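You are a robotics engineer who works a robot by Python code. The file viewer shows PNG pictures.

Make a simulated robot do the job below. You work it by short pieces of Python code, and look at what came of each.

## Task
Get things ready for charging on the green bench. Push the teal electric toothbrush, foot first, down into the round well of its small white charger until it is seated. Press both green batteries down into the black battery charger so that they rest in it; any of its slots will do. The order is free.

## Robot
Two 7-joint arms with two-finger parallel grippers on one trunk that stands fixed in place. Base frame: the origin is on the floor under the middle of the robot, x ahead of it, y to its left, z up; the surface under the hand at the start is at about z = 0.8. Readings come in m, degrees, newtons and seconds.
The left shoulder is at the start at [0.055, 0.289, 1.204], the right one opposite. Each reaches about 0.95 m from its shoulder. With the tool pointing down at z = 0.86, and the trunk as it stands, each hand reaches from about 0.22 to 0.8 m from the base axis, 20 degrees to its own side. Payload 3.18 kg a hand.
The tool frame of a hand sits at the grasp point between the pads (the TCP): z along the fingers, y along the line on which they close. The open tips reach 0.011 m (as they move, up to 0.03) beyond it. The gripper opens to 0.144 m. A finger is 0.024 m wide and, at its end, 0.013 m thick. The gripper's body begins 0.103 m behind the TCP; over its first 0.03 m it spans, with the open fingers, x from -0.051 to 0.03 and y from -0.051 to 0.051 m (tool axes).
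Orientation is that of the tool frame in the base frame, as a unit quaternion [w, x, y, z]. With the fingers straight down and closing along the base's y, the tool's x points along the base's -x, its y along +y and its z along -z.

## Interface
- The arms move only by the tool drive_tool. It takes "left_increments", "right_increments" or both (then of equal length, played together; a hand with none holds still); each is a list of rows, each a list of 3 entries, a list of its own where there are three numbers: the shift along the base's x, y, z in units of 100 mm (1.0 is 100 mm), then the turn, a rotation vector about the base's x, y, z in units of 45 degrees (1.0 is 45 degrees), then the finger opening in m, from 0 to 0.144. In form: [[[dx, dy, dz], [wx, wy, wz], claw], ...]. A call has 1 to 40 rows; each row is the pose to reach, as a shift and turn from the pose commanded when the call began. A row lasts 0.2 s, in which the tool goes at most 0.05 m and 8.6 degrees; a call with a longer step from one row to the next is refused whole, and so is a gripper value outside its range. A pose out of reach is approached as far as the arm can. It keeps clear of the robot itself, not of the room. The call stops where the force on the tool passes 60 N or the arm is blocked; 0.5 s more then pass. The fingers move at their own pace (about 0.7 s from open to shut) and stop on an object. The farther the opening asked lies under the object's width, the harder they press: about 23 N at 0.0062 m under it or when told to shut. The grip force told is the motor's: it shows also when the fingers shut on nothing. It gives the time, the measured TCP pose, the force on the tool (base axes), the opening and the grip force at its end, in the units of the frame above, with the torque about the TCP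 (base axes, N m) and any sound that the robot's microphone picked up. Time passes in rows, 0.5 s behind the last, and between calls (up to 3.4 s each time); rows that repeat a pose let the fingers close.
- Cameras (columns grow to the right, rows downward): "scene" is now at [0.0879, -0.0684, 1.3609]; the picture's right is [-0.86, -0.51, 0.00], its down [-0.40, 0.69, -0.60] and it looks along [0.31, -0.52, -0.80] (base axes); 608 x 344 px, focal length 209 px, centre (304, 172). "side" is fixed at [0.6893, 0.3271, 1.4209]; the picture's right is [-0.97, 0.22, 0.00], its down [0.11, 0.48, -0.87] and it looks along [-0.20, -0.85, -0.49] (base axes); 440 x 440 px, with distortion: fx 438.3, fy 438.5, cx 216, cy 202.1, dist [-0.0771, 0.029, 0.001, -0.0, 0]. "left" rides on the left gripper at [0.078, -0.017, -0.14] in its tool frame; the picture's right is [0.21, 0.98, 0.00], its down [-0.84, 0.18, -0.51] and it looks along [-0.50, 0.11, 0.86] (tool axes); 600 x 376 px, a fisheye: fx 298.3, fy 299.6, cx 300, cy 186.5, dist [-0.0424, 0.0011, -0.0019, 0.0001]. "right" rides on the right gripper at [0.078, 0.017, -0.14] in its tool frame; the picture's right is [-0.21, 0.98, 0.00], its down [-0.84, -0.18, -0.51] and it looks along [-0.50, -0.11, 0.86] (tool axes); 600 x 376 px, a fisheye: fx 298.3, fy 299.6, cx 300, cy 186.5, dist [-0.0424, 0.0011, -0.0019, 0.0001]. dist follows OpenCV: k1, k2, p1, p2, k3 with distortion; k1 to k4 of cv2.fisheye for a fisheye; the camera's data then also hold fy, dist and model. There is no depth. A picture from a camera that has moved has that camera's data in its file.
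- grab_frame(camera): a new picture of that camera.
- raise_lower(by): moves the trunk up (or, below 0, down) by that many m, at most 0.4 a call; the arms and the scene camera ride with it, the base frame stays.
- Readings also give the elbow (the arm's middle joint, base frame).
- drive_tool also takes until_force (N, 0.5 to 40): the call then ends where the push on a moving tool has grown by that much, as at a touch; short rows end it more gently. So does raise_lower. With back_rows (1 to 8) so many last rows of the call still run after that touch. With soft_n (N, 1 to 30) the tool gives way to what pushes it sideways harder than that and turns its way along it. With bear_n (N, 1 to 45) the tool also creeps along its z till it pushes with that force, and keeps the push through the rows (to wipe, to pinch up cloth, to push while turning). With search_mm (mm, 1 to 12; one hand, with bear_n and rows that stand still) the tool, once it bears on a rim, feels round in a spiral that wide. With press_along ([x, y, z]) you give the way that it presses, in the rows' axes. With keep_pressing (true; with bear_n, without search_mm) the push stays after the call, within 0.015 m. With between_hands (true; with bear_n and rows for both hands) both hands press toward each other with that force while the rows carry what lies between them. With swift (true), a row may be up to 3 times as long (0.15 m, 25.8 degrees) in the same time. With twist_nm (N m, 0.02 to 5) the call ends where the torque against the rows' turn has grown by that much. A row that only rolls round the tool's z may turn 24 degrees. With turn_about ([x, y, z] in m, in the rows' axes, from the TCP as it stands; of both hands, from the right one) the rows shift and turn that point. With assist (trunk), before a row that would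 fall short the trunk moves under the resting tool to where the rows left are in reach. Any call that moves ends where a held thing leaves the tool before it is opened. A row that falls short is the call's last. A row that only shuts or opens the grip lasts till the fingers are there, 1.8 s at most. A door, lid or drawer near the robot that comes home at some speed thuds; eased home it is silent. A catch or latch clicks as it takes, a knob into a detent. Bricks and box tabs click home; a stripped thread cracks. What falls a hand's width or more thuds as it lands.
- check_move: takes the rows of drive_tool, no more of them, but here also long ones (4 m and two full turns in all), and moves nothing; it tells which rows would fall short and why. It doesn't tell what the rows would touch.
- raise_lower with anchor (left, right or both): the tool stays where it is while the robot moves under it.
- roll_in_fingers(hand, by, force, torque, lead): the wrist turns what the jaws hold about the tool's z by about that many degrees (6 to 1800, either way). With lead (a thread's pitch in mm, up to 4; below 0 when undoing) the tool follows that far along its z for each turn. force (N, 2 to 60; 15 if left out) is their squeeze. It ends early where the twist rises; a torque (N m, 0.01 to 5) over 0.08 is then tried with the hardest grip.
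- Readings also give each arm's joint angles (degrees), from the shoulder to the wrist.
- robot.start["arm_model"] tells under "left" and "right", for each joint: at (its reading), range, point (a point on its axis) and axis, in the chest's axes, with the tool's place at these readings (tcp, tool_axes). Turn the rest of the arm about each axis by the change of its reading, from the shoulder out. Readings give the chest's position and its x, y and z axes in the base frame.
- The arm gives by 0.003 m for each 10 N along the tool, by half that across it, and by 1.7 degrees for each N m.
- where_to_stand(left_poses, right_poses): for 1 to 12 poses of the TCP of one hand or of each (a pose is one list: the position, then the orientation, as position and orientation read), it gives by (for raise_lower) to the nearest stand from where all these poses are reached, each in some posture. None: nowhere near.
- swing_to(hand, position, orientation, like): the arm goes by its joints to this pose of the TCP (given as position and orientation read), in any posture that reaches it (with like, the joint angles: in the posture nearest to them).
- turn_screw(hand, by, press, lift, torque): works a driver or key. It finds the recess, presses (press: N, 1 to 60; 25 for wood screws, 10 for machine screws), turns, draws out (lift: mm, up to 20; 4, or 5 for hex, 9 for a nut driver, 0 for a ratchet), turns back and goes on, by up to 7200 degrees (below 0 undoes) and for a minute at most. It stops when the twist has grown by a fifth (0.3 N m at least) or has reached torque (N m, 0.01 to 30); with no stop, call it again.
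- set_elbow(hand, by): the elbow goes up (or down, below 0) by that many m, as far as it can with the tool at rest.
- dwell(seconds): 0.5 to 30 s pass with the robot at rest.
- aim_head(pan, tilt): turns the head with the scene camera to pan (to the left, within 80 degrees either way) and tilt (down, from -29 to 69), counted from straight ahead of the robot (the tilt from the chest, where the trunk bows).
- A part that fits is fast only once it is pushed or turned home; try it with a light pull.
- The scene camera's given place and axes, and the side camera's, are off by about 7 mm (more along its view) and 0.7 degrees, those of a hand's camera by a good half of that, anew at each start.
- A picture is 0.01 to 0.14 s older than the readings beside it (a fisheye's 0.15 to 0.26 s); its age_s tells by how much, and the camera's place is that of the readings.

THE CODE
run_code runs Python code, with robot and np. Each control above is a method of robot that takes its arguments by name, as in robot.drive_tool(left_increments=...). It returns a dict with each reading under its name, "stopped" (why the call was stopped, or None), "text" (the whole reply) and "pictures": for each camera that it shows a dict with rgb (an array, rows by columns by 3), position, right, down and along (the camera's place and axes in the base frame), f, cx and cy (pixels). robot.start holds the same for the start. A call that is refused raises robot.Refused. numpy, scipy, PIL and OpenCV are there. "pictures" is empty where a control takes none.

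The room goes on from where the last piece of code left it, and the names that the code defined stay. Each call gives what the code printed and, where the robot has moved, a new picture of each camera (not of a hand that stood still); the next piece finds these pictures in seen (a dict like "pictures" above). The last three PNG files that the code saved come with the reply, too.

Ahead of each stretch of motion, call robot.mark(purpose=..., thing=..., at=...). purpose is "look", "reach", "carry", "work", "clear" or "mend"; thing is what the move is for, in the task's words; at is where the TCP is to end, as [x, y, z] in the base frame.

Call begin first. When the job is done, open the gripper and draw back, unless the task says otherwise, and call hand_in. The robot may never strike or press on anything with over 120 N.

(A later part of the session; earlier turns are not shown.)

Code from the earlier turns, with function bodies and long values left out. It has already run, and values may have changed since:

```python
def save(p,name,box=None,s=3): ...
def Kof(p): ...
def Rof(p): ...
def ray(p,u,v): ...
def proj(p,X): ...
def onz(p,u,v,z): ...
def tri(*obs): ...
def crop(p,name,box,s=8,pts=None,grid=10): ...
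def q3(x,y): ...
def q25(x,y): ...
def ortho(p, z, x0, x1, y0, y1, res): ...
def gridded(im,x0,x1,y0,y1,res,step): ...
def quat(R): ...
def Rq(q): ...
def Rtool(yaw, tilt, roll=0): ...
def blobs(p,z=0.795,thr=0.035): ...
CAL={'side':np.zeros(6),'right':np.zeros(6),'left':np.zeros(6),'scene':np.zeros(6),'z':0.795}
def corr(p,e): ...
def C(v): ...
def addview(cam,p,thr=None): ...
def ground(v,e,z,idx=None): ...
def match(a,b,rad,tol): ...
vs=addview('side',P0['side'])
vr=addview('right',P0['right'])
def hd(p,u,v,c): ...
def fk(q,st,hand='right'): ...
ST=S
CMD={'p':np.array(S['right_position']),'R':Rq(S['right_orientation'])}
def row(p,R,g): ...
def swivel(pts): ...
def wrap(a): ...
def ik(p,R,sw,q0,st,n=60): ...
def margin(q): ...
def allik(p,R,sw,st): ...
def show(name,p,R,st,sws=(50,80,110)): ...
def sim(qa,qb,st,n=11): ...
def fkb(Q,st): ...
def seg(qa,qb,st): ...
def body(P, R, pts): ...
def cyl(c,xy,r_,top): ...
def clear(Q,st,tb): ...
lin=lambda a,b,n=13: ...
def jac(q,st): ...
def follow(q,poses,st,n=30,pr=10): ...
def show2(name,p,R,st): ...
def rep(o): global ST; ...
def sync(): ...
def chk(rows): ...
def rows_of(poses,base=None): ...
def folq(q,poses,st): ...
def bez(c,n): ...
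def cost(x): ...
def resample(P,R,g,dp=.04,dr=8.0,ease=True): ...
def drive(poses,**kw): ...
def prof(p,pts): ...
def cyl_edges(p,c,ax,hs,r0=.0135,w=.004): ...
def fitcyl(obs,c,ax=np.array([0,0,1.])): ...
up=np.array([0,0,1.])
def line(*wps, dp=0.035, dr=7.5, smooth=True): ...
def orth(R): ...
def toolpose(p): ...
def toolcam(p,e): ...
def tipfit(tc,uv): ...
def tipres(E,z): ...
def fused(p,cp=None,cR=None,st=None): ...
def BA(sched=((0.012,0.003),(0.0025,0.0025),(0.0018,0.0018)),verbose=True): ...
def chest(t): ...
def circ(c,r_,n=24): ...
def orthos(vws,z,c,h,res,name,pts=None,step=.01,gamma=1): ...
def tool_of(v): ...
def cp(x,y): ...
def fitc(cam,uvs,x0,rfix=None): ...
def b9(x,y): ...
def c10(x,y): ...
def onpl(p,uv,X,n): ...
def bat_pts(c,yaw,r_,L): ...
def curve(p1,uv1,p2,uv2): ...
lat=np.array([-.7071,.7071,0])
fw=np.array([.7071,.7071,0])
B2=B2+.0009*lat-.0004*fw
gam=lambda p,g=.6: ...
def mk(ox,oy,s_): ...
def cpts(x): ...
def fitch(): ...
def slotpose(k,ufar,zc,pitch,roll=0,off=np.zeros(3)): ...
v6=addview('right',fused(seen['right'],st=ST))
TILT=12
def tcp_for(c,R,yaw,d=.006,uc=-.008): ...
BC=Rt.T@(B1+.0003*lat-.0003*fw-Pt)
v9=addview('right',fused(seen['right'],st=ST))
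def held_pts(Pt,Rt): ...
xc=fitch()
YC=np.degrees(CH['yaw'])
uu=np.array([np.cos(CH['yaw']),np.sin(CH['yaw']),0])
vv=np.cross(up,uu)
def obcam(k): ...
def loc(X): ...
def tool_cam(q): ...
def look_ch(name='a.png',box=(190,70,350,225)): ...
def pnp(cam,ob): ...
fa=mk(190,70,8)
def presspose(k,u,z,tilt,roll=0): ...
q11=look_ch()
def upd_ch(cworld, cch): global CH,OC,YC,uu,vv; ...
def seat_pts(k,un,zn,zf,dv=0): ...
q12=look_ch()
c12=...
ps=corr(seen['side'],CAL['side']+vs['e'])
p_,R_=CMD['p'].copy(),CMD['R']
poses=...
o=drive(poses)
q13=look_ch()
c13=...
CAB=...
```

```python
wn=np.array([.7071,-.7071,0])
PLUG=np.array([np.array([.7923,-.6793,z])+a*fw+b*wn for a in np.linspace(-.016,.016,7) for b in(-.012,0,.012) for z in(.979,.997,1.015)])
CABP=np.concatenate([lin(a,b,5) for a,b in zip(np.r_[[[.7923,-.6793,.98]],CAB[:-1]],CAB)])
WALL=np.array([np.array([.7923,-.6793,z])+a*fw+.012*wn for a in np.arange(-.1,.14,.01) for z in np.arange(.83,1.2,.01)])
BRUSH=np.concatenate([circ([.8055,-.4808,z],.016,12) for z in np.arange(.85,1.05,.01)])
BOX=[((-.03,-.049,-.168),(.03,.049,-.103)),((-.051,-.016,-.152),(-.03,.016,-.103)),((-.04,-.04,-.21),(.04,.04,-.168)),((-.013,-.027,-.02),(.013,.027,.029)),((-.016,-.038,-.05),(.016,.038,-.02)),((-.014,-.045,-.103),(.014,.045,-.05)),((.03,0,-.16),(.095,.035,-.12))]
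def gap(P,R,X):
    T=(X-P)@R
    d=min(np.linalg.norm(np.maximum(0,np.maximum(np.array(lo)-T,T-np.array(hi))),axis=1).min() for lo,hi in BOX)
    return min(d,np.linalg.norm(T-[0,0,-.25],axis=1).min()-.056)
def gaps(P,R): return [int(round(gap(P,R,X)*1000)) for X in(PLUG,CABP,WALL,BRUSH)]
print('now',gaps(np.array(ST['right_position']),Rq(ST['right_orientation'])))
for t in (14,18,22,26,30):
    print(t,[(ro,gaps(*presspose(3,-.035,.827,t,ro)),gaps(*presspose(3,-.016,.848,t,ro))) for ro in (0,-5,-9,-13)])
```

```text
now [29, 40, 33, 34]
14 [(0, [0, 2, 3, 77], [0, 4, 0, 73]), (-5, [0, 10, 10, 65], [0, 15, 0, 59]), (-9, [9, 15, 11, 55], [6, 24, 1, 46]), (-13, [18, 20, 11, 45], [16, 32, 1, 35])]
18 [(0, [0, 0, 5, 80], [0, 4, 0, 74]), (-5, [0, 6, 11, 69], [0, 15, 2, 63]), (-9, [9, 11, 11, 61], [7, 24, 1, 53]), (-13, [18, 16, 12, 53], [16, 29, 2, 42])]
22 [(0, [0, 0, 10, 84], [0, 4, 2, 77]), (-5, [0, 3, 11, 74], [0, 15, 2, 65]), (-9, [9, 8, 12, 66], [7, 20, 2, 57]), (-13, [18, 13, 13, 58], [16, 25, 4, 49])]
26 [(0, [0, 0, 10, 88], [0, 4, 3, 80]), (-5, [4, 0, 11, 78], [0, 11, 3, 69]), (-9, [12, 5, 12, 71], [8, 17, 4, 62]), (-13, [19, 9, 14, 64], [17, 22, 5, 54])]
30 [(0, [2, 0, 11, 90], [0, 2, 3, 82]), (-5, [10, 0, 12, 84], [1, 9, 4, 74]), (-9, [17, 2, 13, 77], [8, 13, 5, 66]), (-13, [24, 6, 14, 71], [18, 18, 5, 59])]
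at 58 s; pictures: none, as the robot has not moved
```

```python
for pit in (4,0,-4):
    P_,R_=slotpose(3,-.003,.845,pit,-12);print(pit,gaps(P_,R_),chk(rows_of([(P_+.02*up,R_,0),(P_,R_,0)]))[:100])
p_=np.array(ST['right_position']);R_=CMD['R']
R2=Rtool(45,TILT);G2=tcp_for(B2,R2,45);pre2=G2+[0,0,.02]
first=[(p_+[.0005,0,.001],R_,0),(p_+[0,0,.012],R_,0)]
keep=dict(CMD);CMD['p']=first[-1][0];CMD['g']=.0
rest=line((p_+[-.02,0,.05],Rtool(YC,14),.01),(p_+[-.14,.0,.05],Rtool(25,14),.034),(pre2+[0,0,.05],R2,.034),(pre2,R2,.032),dp=.032)
CMD.update(keep);poses=first+rest
print('least gaps',np.min([gaps(p,R) for p,R,g in poses],0))
Qf=folq(ST['right_joint angles'],poses,ST);print(Qf[-1],fkb(Qf,ST)[2][:,3,2].min());t=chk(rows_of(poses));print(t)
robot.mark(purpose='reach',thing='second green battery',at=G2.tolist())
if t.startswith('every'): o=drive(poses)
```

```text
4 [14, 25, 11, 37] every row is in reach
0 [14, 21, 11, 43] every row is in reach
-4 [14, 18, 11, 51] every row is in reach
least gaps [29 41 33 34]
[ 116.0109   68.0132  -64.2099  113.2572 -125.2308  119.2633  140.0333] 0.9851120211602719
every row is in reach
stopped: None t 60.9
   right_position [0.6043, -0.3749, 0.8483]
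   right_orientation [0.096, -0.381, 0.919, 0.042]
   right_ft_force [0.5, -0.7, 0.1]
   right_torque [-0.01, -0.01, 0.04]
   right_gripper_width 0.0328
   right_grasp_force 0.1
   right_joint angles [114.6, 68.0, -62.6, 113.5, -125.9, 120.0, 139.7]
   right_elbow [0.3237, -0.6162, 0.9803]
   right joints allow a turn about the tool's z of [60.0, -320.0]
  err mm [ 0.7 -1.7 -1.7] deg [0.18 0.15 0.06]
at 61 s; pictures: scene, right, side
```

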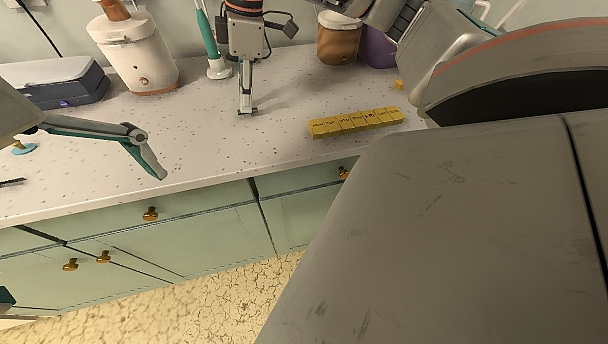

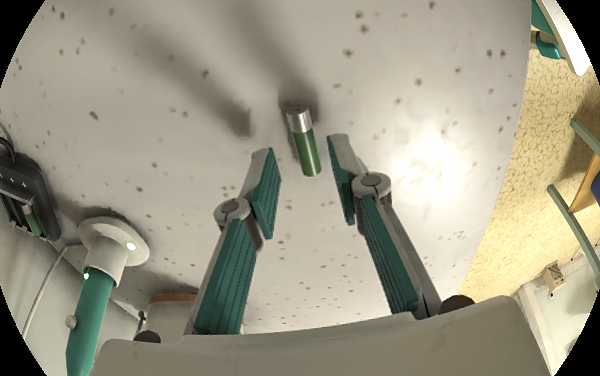

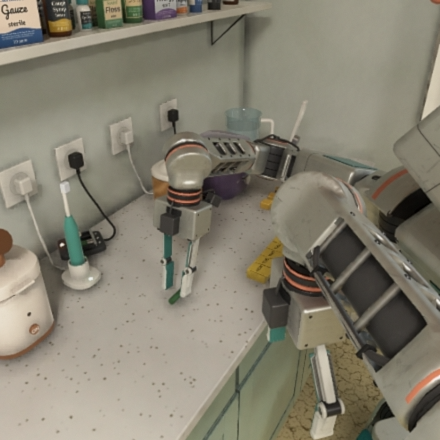

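```python
v10=addview('right',fused(seen['right'],st=ST));BA();Z=CAL['z'];r10=C(v10);B2[2]=Z+.007
Pt,Rt=tool_of(v10);print(Pt,CMD['p'])
crop(r10,'a.png',(255,95,350,190),10,pts=proj(r10,bat_pts(B2,45,.007,.049)))
crop(gam(r10),'b.png',(0,150,150,340),7,pts=proj(r10,np.r_[seat_pts(1,-.0513,.828,.828),list(cpts(xc).values())]))
ps=corr(seen['side'],CAL['side']+vs['e'])
crop(gam(ps,.7),'c.png',(45,175,120,295),10)
```

```text
[(12, 4, 35, 0.4), (12, 5, 59, 0.32), (12, 6, 58, 0.25), (12, 7, 57, 0.29), (12, 8, 62, 0.39), (12, 9, 66, 0.31), (12, 10, 65, 0.31), (12, 11, 38, 0.38)]
side [ 1.2331 -0.9461 -0.2925] [0.1399 0.3662 0.4636] sd [1.2 0.9 1.4]
right [-1.7726 -0.5715  1.4296] [-0.3732  0.0745  0.2703] sd [0.3 0.4 0.5]
z 0.8000801640261381 0.0005776996444929112 last view e [-0.9658  0.9385 -0.1896] [ 0.0721 -0.1265 -0.0047]
[ 0.6049 -0.3748  0.8496] [ 0.6036 -0.3732  0.85  ]
at 61 s; pictures: a.png, b.png, c.png
```

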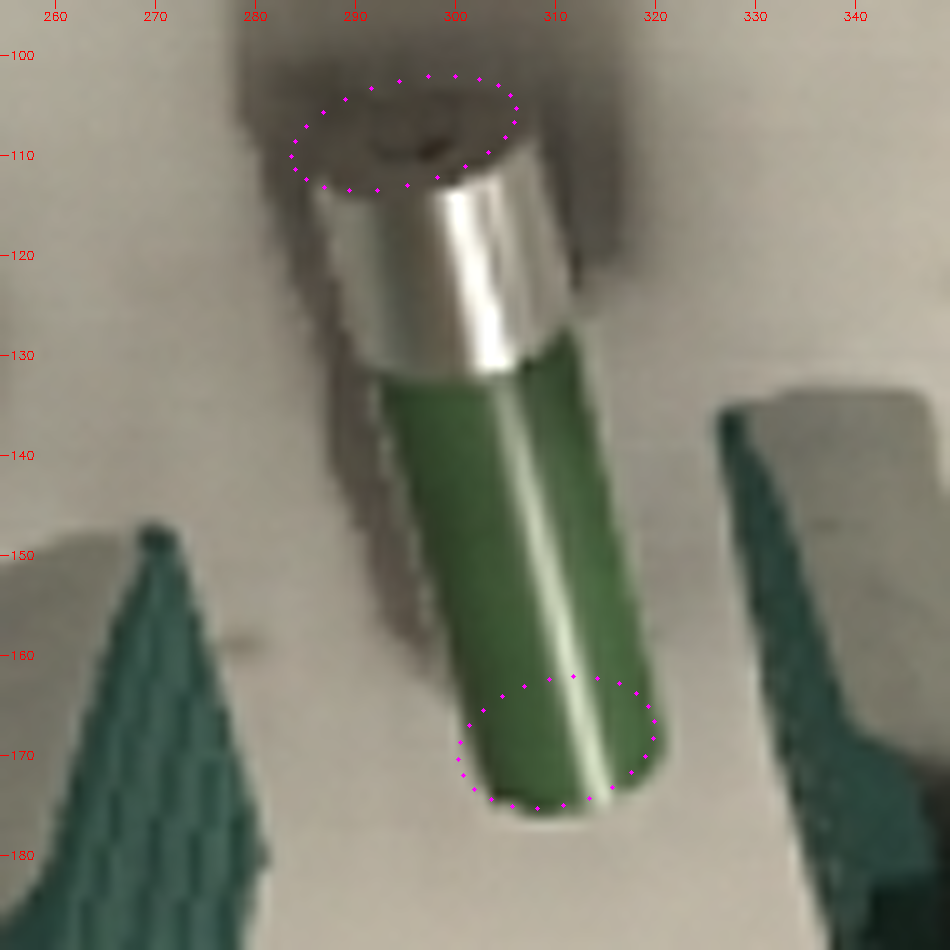

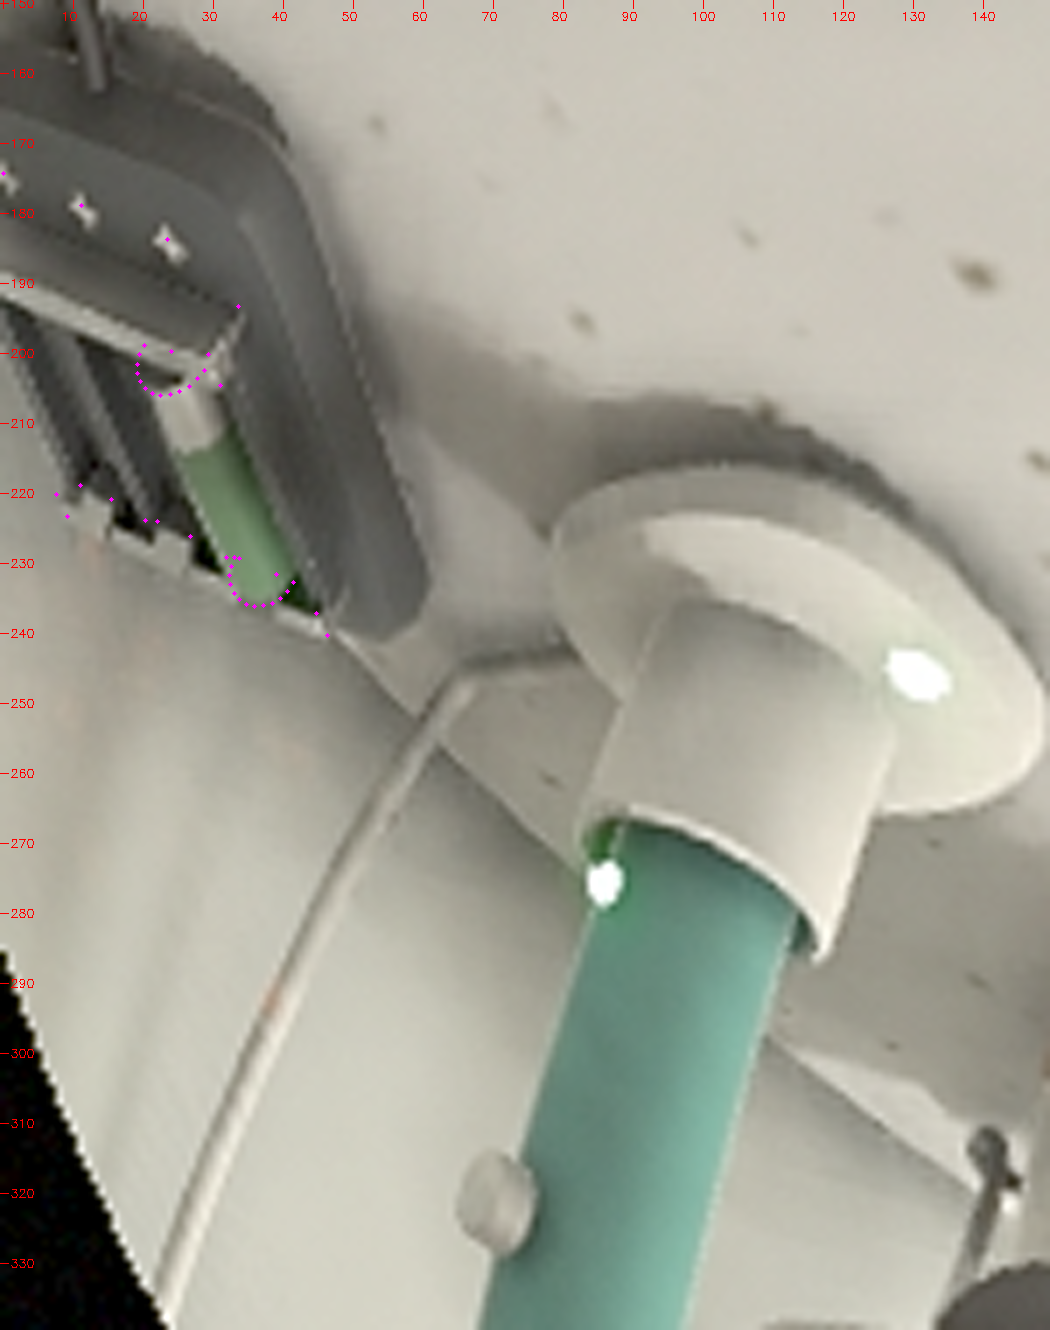

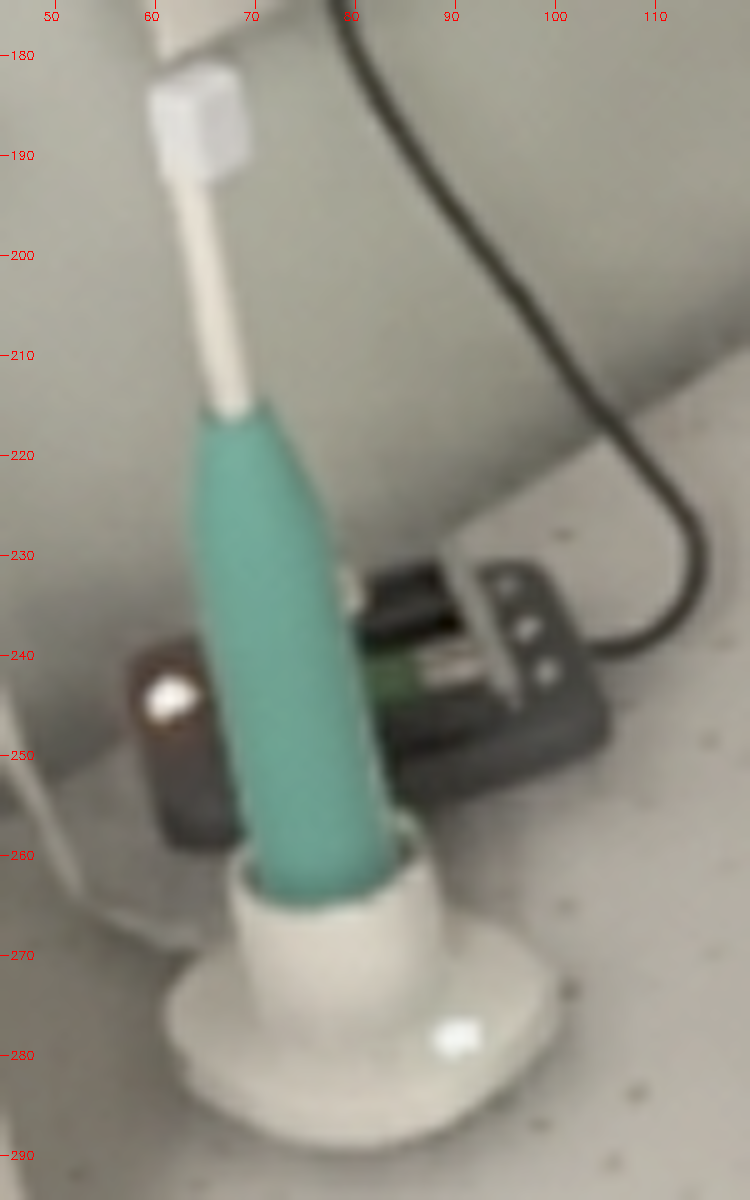

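```python
B2=B2+.0006*lat+.0006*fw
off=CMD['p']-tool_of(v10)[0];off[2]=0
R2=Rtool(45.2,TILT);G2=tcp_for(B2,R2,45.2)+off*.8
poses=[(G2+[0,0,d],R2,g) for d,g in ((.015,.032),(.010,.032),(.006,.026),(.003,.026),(.001,.026),(-.001,.026),(-.003,.026),(-.005,.026))]
o=drive(poses,until_force=2.0)
o=drive([(CMD['p'],CMD['R'],.0)])
```

```text
stopped: stopped in row 6 (right hand): the force on the tool changed by as much as was asked; the commanded pose now lies on the row's line, as far along as the tool got t 62.7
   right_position [0.6026, -0.3722, 0.831]
   right_orientation [0.096, -0.384, 0.917, 0.042]
   right_ft_force [-0.1, -0.5, 0.3]
   right_torque [-0.04, 0.03, 0.03]
   right_gripper_width 0.0256
   right_grasp_force 0.0
   right_joint angles [114.0, 68.8, -64.7, 114.7, -124.5, 116.2, 141.5]
   right_elbow [0.3189, -0.6188, 0.9785]
   right joints allow a turn about the tool's z of [30.0, -320.0]
   stopped in row 6 (right hand) the force on the tool changed by as much as was asked; the commanded pose now lies on the row's line, as far along as the tool got
  err mm [ 0.2 -1.1  6. ] deg [0.16 0.11 0.26]
stopped: None t 63.4
   right_position [0.6026, -0.3722, 0.831]
   right_orientation [0.096, -0.384, 0.917, 0.042]
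   right_ft_force [-0.3, -0.3, -0.2]
   right_mean force [0.07, -0.17, 0.34]
   right_torque [-0.03, -0.02, 0.01]
   right_gripper_width 0.0139
   right_grasp_force 22.7
   right_joint angles [114.0, 68.8, -64.7, 114.7, -124.5, 116.2, 141.5]
   right_elbow [0.3189, -0.6188, 0.9785]
   right joints allow a turn about the tool's z of [30.0, -320.0]
  err mm [0. 0. 0.] deg [0. 0. 0.]
at 63 s; pictures: scene, right, side
```

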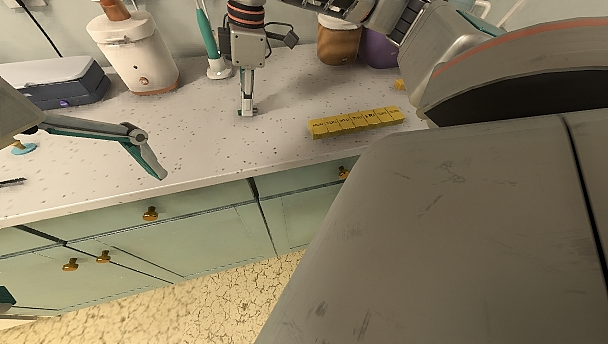

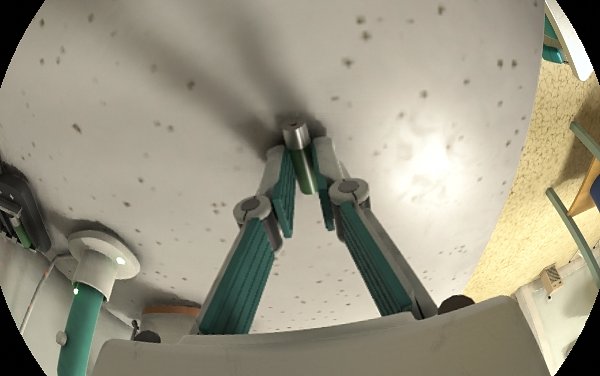

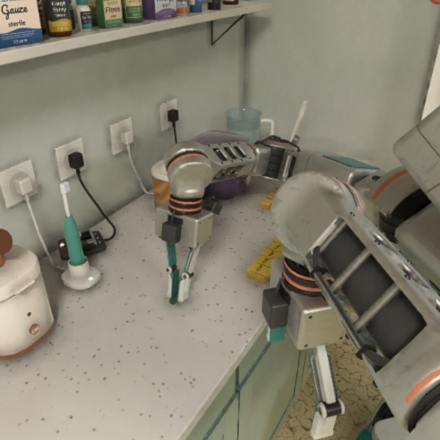

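```python
v11=addview('right',fused(seen['right'],st=ST));BA(verbose=False);Z=CAL['z'];r11=C(v11)
Pt,Rt=tool_of(v11);BC2=Rt.T@(B2-Pt);print(BC,BC2);BC=BC2.copy();BC[1]=.0002
AXT=Rt.T@np.array([np.cos(np.radians(45.2)),np.sin(np.radians(45.2)),0]);AXT[1]=0
crop(gam(r11,.7),'b.png',(265,105,335,205),9,pts=proj(r11,held_pts(Pt,Rt)))
ROLL=-12
Ph,Rh=slotpose(3,-.006,.848,4,ROLL,off=np.array([0,0,.0006]));print(Ph)
poses=line((CMD['p']+[0,0,.04],R2,0),(Ph+[-.14,.04,.005],Rtool(15,10,-10),0),(Ph+[-.02,.012,.02],Rh,0),(Ph,Rh,0),dp=.022,dr=5)
gp=np.min([gaps(p,R) for p,R,g in poses],0);print(gp,[loc(p+R@BC).tolist() for p,R,g in poses[-7:]])
Qf=folq(ST['right_joint angles'],poses,ST);print(Qf[-1],fkb(Qf,ST)[2][-1,3]);t=chk(rows_of(poses));print(t)
robot.mark(purpose='carry',thing='second green battery',at=Ph.tolist())
if t.startswith('every') and gp.min()>=10: o=drive(poses)
```

```text
[0.0045 0.0001 0.0235] [ 0.0034 -0.0014  0.0237]
[ 0.8047 -0.6161  0.8721]
[14 22 12 37] [[-107.2, 62.3, 855.6], [-95.4, 44.3, 856.9], [-82.4, 27.3, 857.6], [-68.1, 11.3, 857.7], [-52.6, -3.3, 856.6], [-36.3, -16.3, 852.6], [-30.5, -21.0, 848.6]]
[ 129.5236   45.2606  -76.1533   43.4428 -148.7133  116.3761  123.4924] [ 0.4365 -0.5269  1.0291]
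every row is in reach
stopped: None t 67.4
   right_position [0.8045, -0.6166, 0.8731]
   right_orientation [0.081, -0.114, 0.985, -0.098]
   right_ft_force [-0.4, -0.4, -0.3]
   right_torque [-0.04, -0.04, -0.02]
   right_gripper_width 0.0139
   right_grasp_force 22.6
   right_joint angles [131.9, 46.1, -82.5, 44.4, -143.0, 113.8, 125.9]
   right_elbow [0.4315, -0.5269, 1.0356]
   right joints allow a turn about the tool's z of [50.0, -300.0]
  err mm [-0.2 -0.5  1. ] deg [-0.2  -0.12 -0.03]
at 67 s; pictures: scene, right, side, b.png
```

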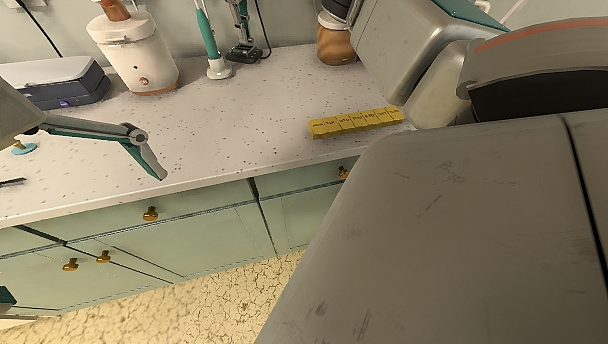

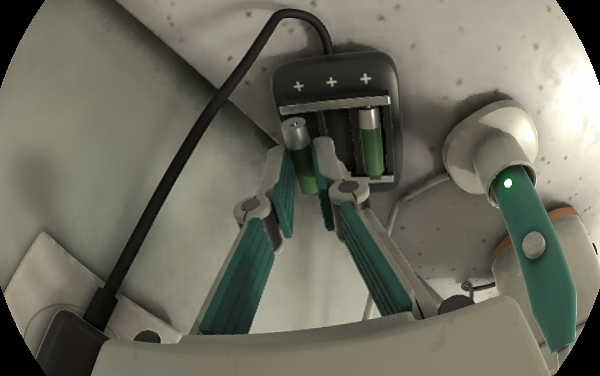

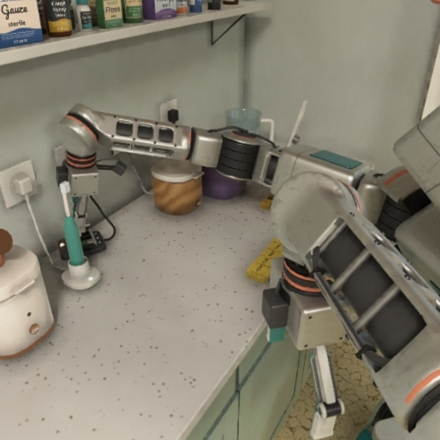

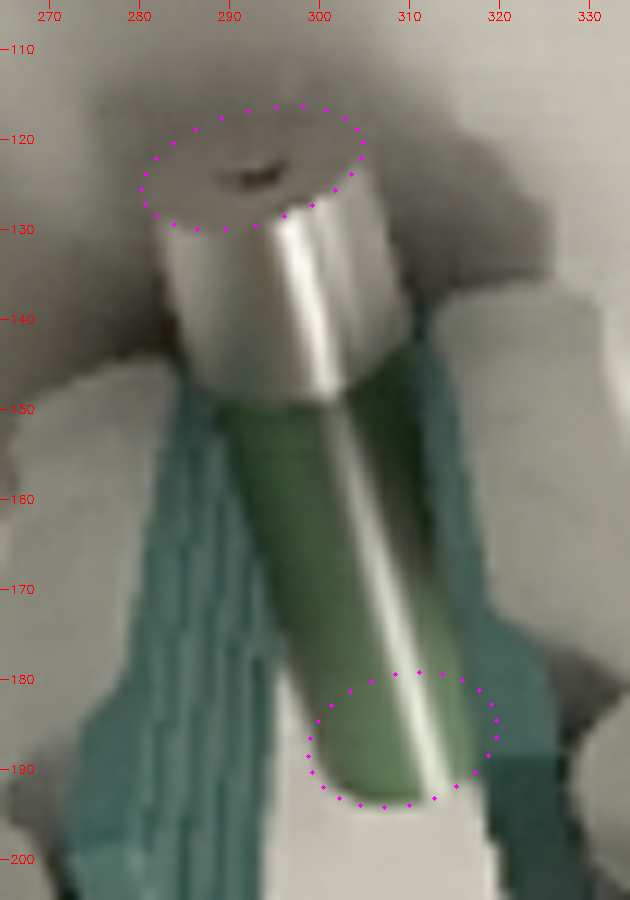

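```python
q14=corr(fused(seen['right'],st=ST),CAL['right']);Pt,Rt=tool_cam(q14)
crop(gam(q14,.6),'a.png',(265,65,410,205),9,pts=proj(q14,np.r_[held_pts(Pt,Rt),list(cpts(xc).values()),seat_pts(1,-.0513,.828,.828)]))
```

```text
at 67 s; pictures: a.png
```

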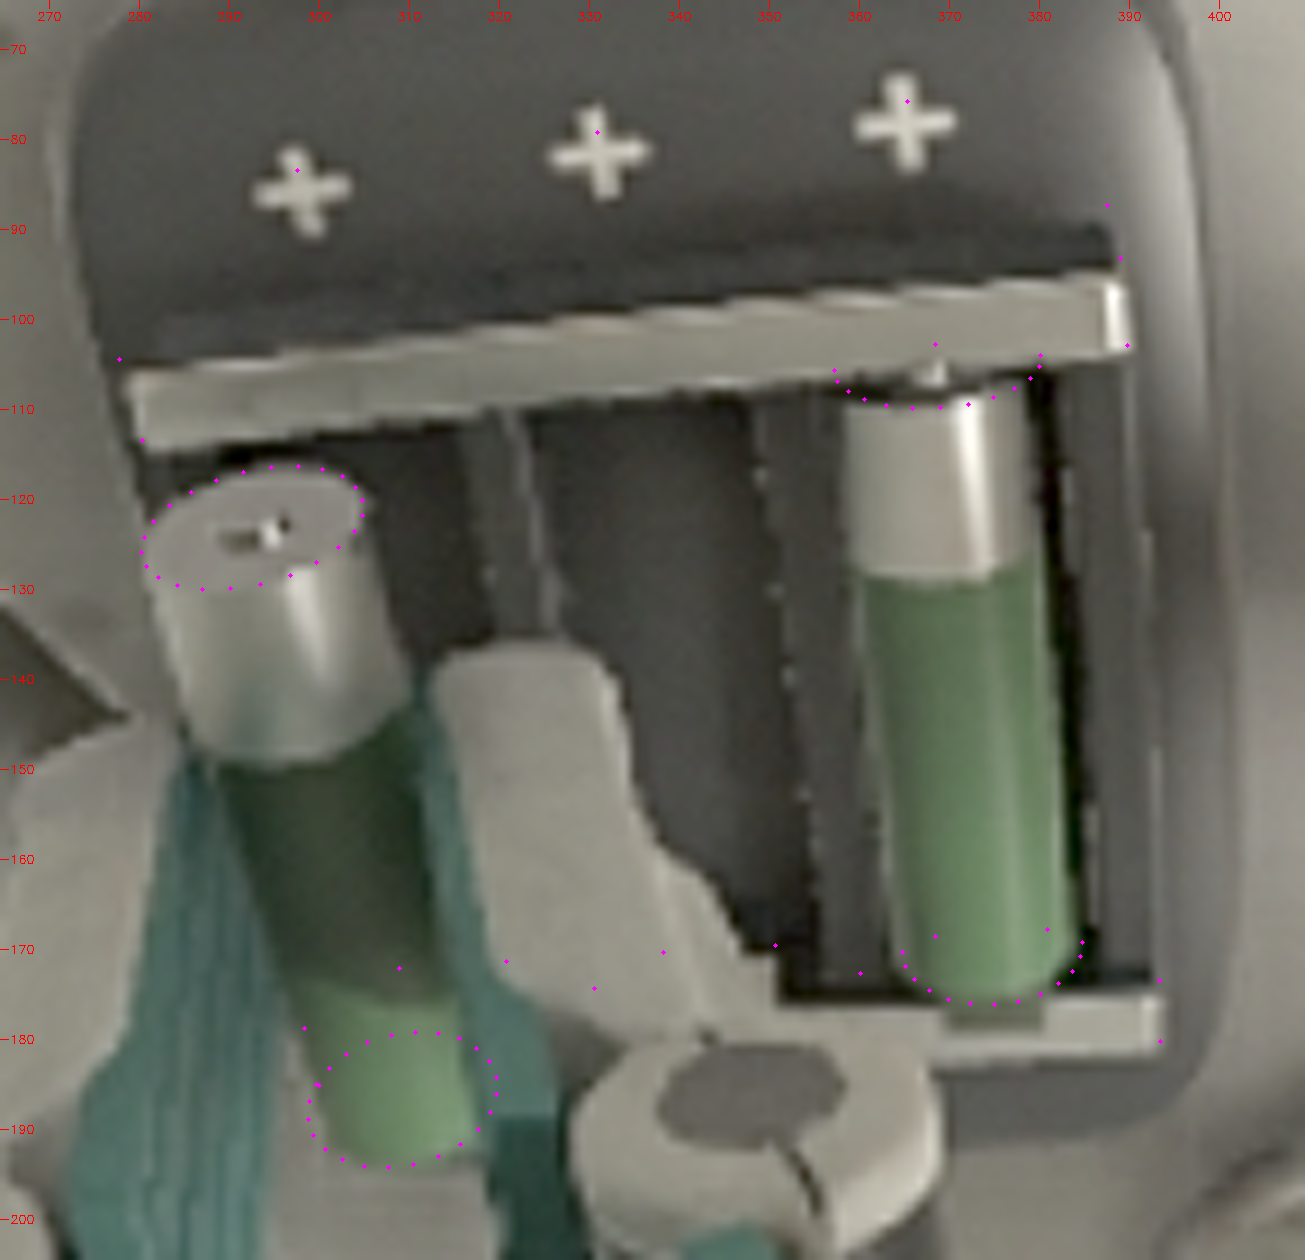

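```python
fb=mk(265,65,9)
c14=pnp(q14,{k:fb(*a) for k,a in {'p3':(303,192),'p2':(600,153),'p1':(906,124),'nol':(1123,275),'nil':(1134,357),'nor':(124,375),'nir':(146,455),'nb':(1111,226),'fil':(1162,988),'fol':(1165,1052),'t2l':(779,955)}.items()})
upd_ch(q14,c14)
c=Pt+Rt@BC;a=Rt@AXT;print('far',loc(c+.0245*a),'near',loc(c-.0245*a));off=CMD['p']-Pt;print(off)
seq=[(-.0048,.845,4),(-.0036,.842,4),(-.0024,.8395,4),(-.0016,.838,3),(-.0015,.837,0),(-.0016,.836,-2),(-.0018,.835,-3)]
poses=[(*slotpose(3,u,z,p,ROLL,off=off),0) for u,z,p in seq]
print('finger over wall',loc(poses[-1][0]-off+poses[-1][1]@[.012,.012,.0285]),np.min([gaps(p,R) for p,R,g in poses],0))
robot.mark(purpose='work',thing='second green battery',at=poses[-1][0].tolist())
o=drive(poses,until_force=8)
q15=look_ch(box=(260,60,420,215))
```

```text
rms 0.813964390512859
charger moved [ 1.3675  0.4543 -0.2344] 0.15494098420118427
far [ -7.7 -22.1 847. ] near [-56.6 -21.2 850.3]
[ 0.0001  0.0005 -0.0001]
finger over wall [-33.4 -10.9 825.8] [14 20 10 36]
stopped: None t 69.5
   right_position [0.8069, -0.6153, 0.8596]
   right_orientation [0.143, -0.12, 0.978, -0.089]
   right_ft_force [0.8, -0.1, 1.4]
   right_torque [0.04, -0.06, -0.04]
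   right_gripper_width 0.0139
   right_grasp_force 23.2
   right_joint angles [126.7, 52.7, -76.2, 55.3, -140.0, 106.0, 133.2]
   right_elbow [0.4054, -0.5615, 1.0124]
   right joints allow a turn about the tool's z of [50.0, -310.0]
  err mm [-0.5 -0.4  1.4] deg [ 0.03 -0.32 -0.1 ]
at 69 s; pictures: scene, right, side, a.png
```

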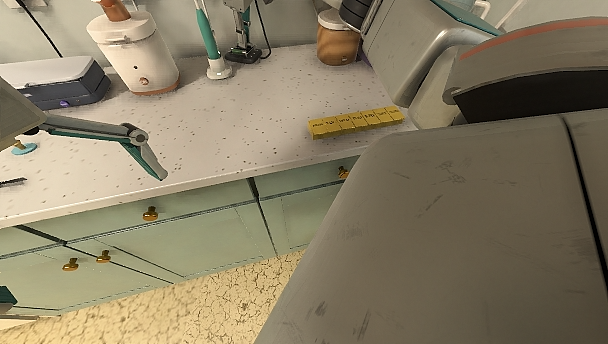

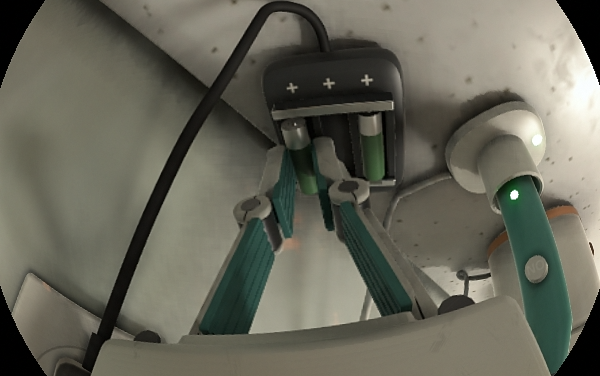

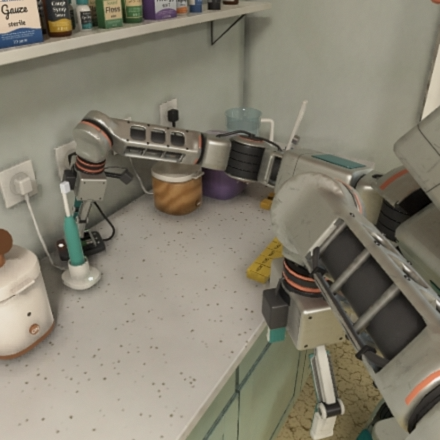

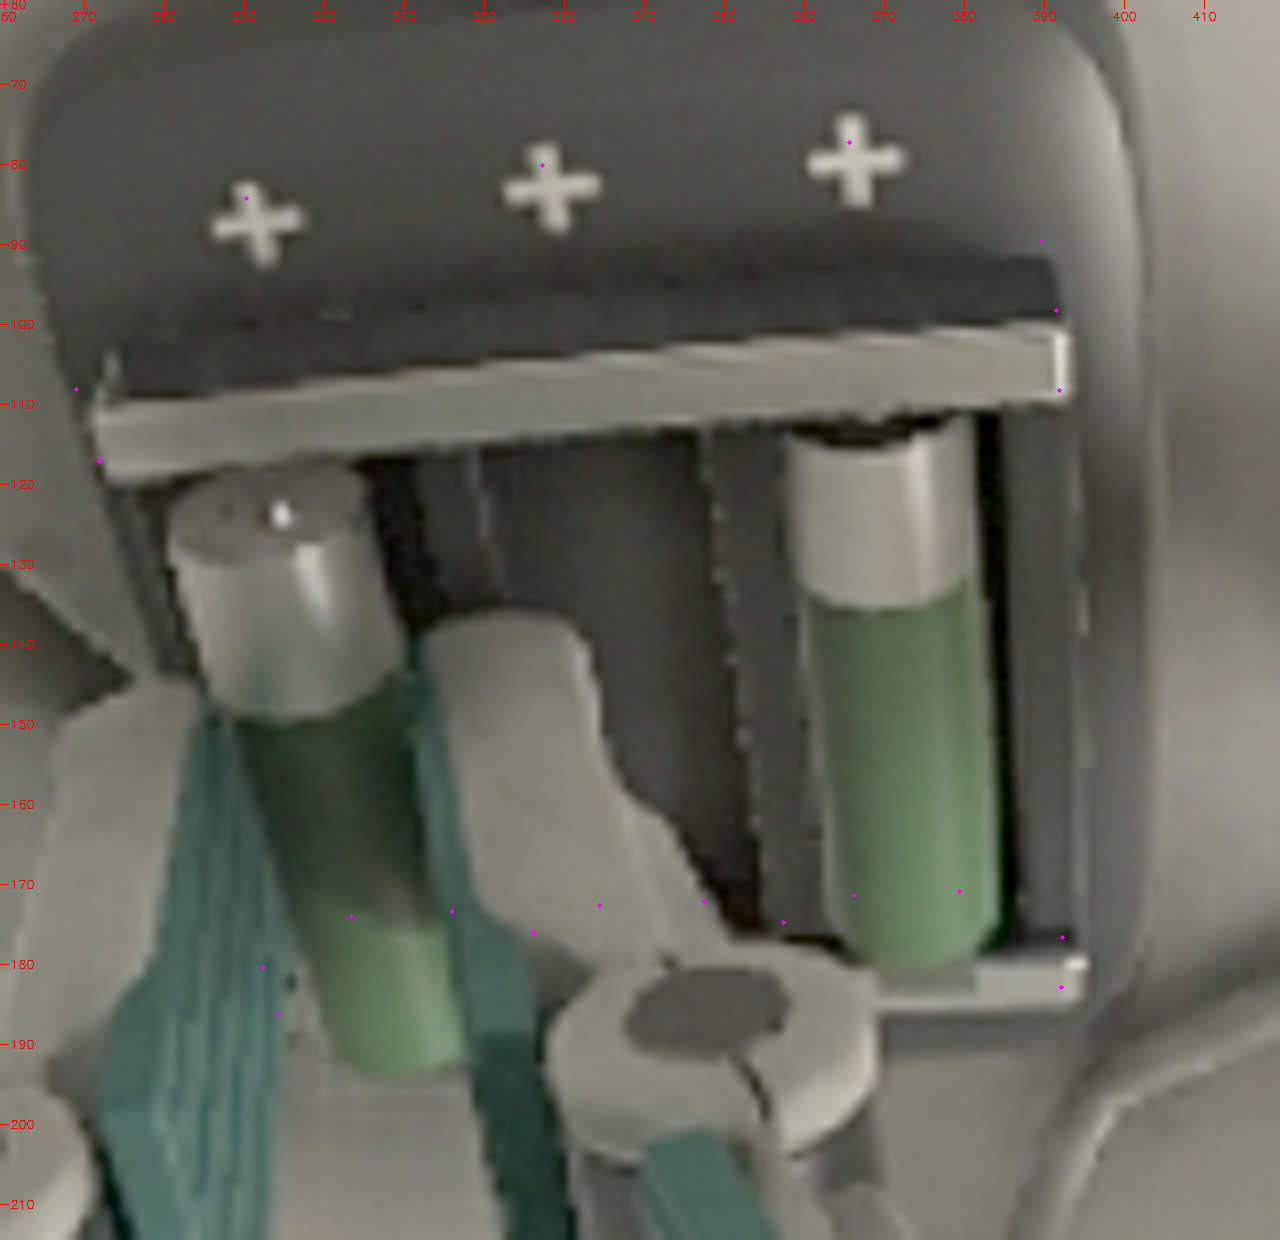

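```python
fc=mk(260,60,8)
c15=pnp(q15,{k:fc(*a) for k,a in {'p3':(257,223),'p2':(552,188),'p1':(856,161),'nol':(1066,324),'nil':(1072,402),'nor':(88,407),'nir':(108,484),'nb':(1053,257),'fil':(1086,955),'fol':(1083,1003)}.items()})
upd_ch(q15,c15);Pt,Rt=tool_cam(q15)
c=Pt+Rt@BC;a=Rt@AXT;print('far',loc(c+.0245*a),'near',loc(c-.0245*a))
p_,R_=CMD['p'].copy(),CMD['R'];off=np.array([.0003,.0003,0])
Pp,Rp=presspose(3,-.040,.848,12,ROLL);print(gaps(Pp,Rp))
robot.mark(purpose='clear',thing='second green battery',at=Pp.tolist())
o=drive([(p_+[0,0,.002],R_,.021),(p_-.009*R_[:,2],R_,.024),(Pp,Rp,.024),(Pp,Rp,0)])
q16=look_ch(box=(260,60,420,215))
```

```text
rms 0.9111732656353518
charger moved [0.8501 1.3714 1.0483] 0.9518835333979695
far [ -3.1 -22.3 837.9] near [-52.  -21.9 835.1]
[17, 23, 14, 43]
stopped: None t 71.0
   right_position [0.8036, -0.6146, 0.8777]
   right_orientation [0.115, -0.128, 0.981, -0.093]
   right_ft_force [0.1, 0.6, -0.6]
   right_torque [-0.02, -0.02, -0.02]
   right_gripper_width 0.0001
   right_grasp_force 18.0
   right_joint angles [130.6, 50.1, -79.4, 51.2, -141.7, 111.1, 128.4]
   right_elbow [0.416, -0.547, 1.0289]
   right joints allow a turn about the tool's z of [50.0, -310.0]
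  err mm [-0.  -1.2  0.5] deg [-0.24  0.03  0.08]
at 71 s; pictures: scene, right, side, a.png
```

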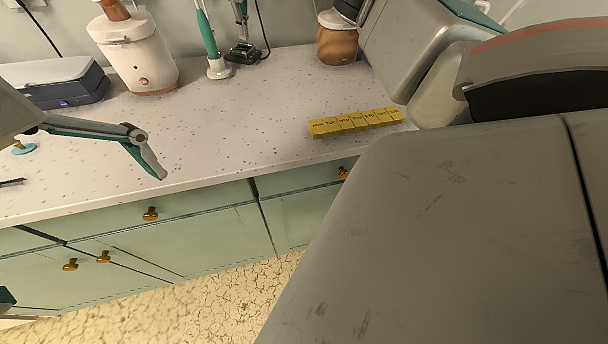

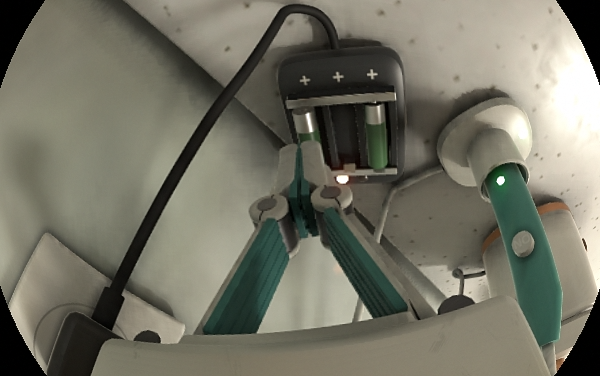

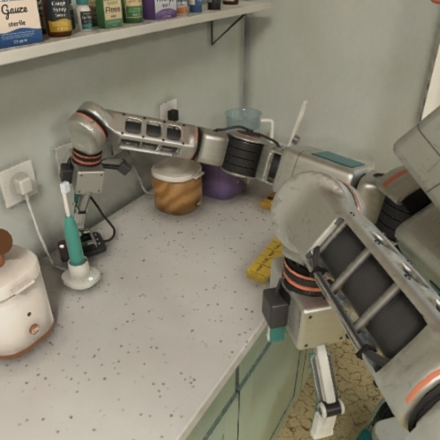

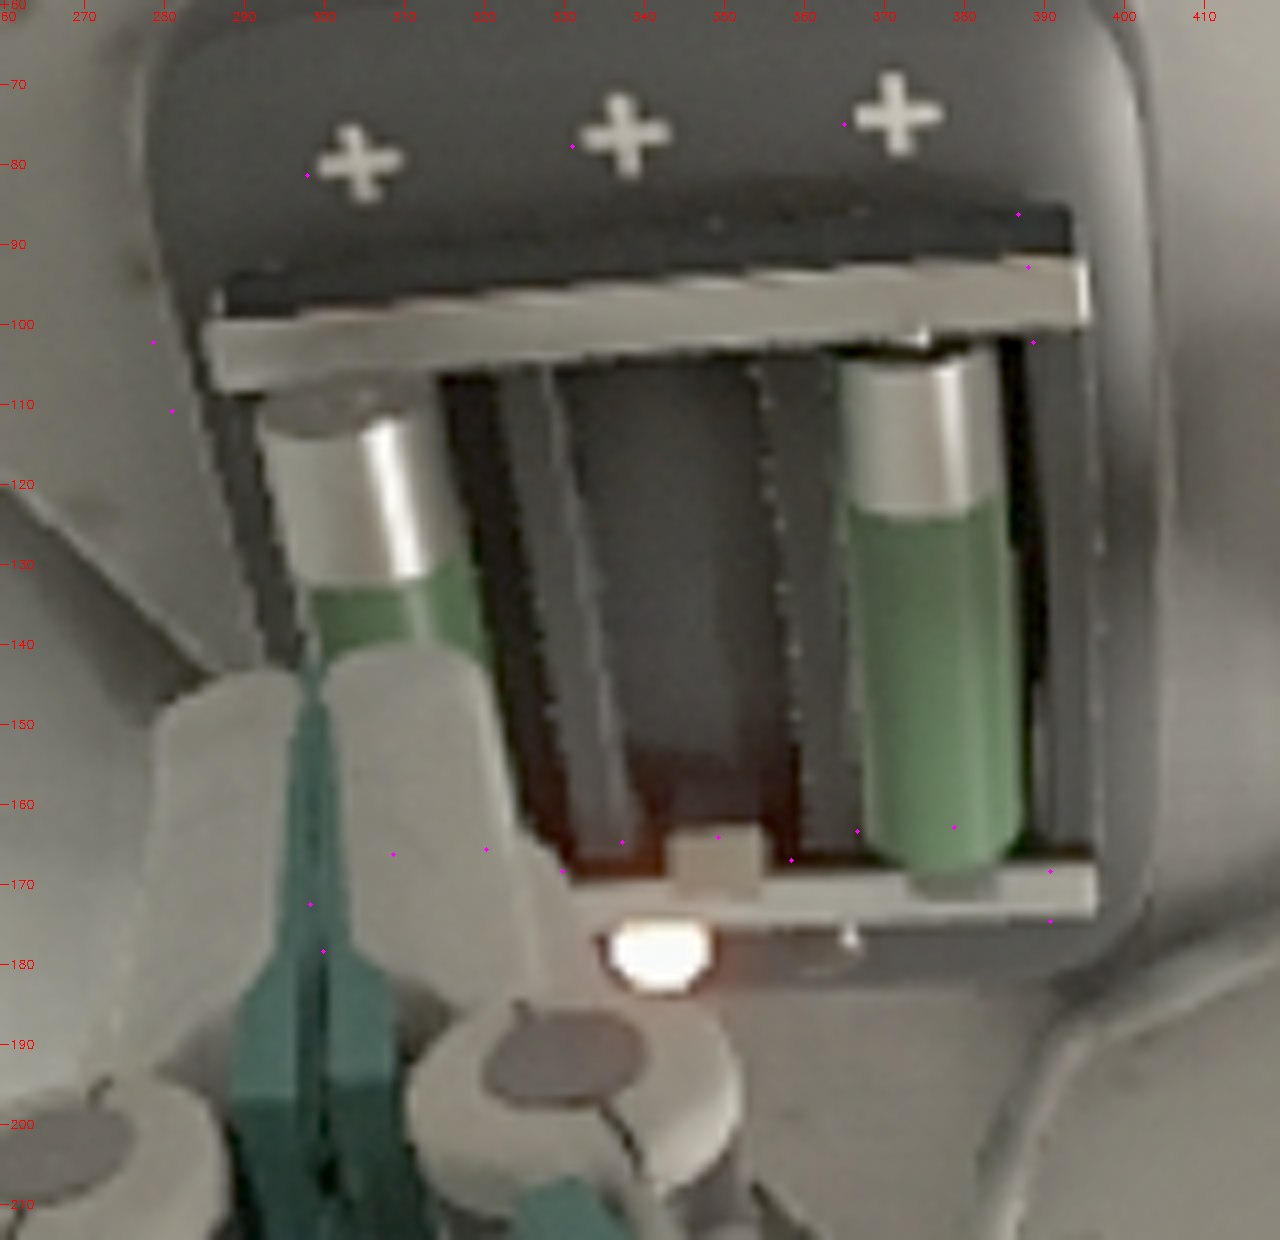

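```python
c16=pnp(q16,{k:fc(*a) for k,a in {'p3':(360,163),'p2':(626,135),'p1':(898,114),'nol':(1087,253),'nil':(1092,329),'nor':(200,320),'nir':(218,395),'nb':(1073,205),'fil':(1098,859),'fol':(1099,916),'t2l':(763,822),'t2r':(665,829)}.items()})
upd_ch(q16,c16);off=CMD['p']-tool_cam(q16)[0]+.0003*vv;print(off)
seq=[(-.040,.844,-10),(-.040,.840,-9),(-.040,.836,-9),(-.040,.832,-9),(-.040,.828,-9),(-.039,.825,-9),(-.0375,.8245,-9),(-.036,.8245,-9),(-.0345,.8245,-9),(-.0335,.8245,-9)]
poses=[(*presspose(3,u,z,11,ro),0) for u,z,ro in seq];print(np.min([gaps(p,R) for p,R,g in poses],0))
robot.mark(purpose='work',thing='second green battery',at=presspose(3,-.038,.832,11,-9)[0].tolist())
o=drive(poses);CMD['p'],CMD['R']=poses[-1][:2]
print('corner',loc(np.array(o['right_position'])+Rq(o['right_orientation'])@[.012,0,.028]))
q17=look_ch(box=(260,60,420,215))
```

```text
rms 0.9708629599354939
charger moved [-1.9343  3.9394  0.0773] -0.09714812942739033
[ 0.      0.0016 -0.0001]
[15 23 15 42]
stopped: None t 73.2
   right_position [0.8059, -0.6075, 0.8594]
   right_orientation [0.103, -0.123, 0.985, -0.069]
   right_ft_force [-4.1, -0.8, 12.0]
   right_torque [-0.14, 0.21, -0.01]
   right_gripper_width 0.0001
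   right_grasp_force 17.9
   right_joint angles [129.2, 47.8, -79.0, 46.2, -139.9, 111.1, 126.7]
   right_elbow [0.4259, -0.5373, 1.0249]
   right joints allow a turn about the tool's z of [50.0, -300.0]
  err mm [-2.7  0.6  5.5] deg [-0.3   0.08 -0.06]
corner [-35.7 -18.4 830. ]
at 73 s; pictures: scene, right, side, a.png
```

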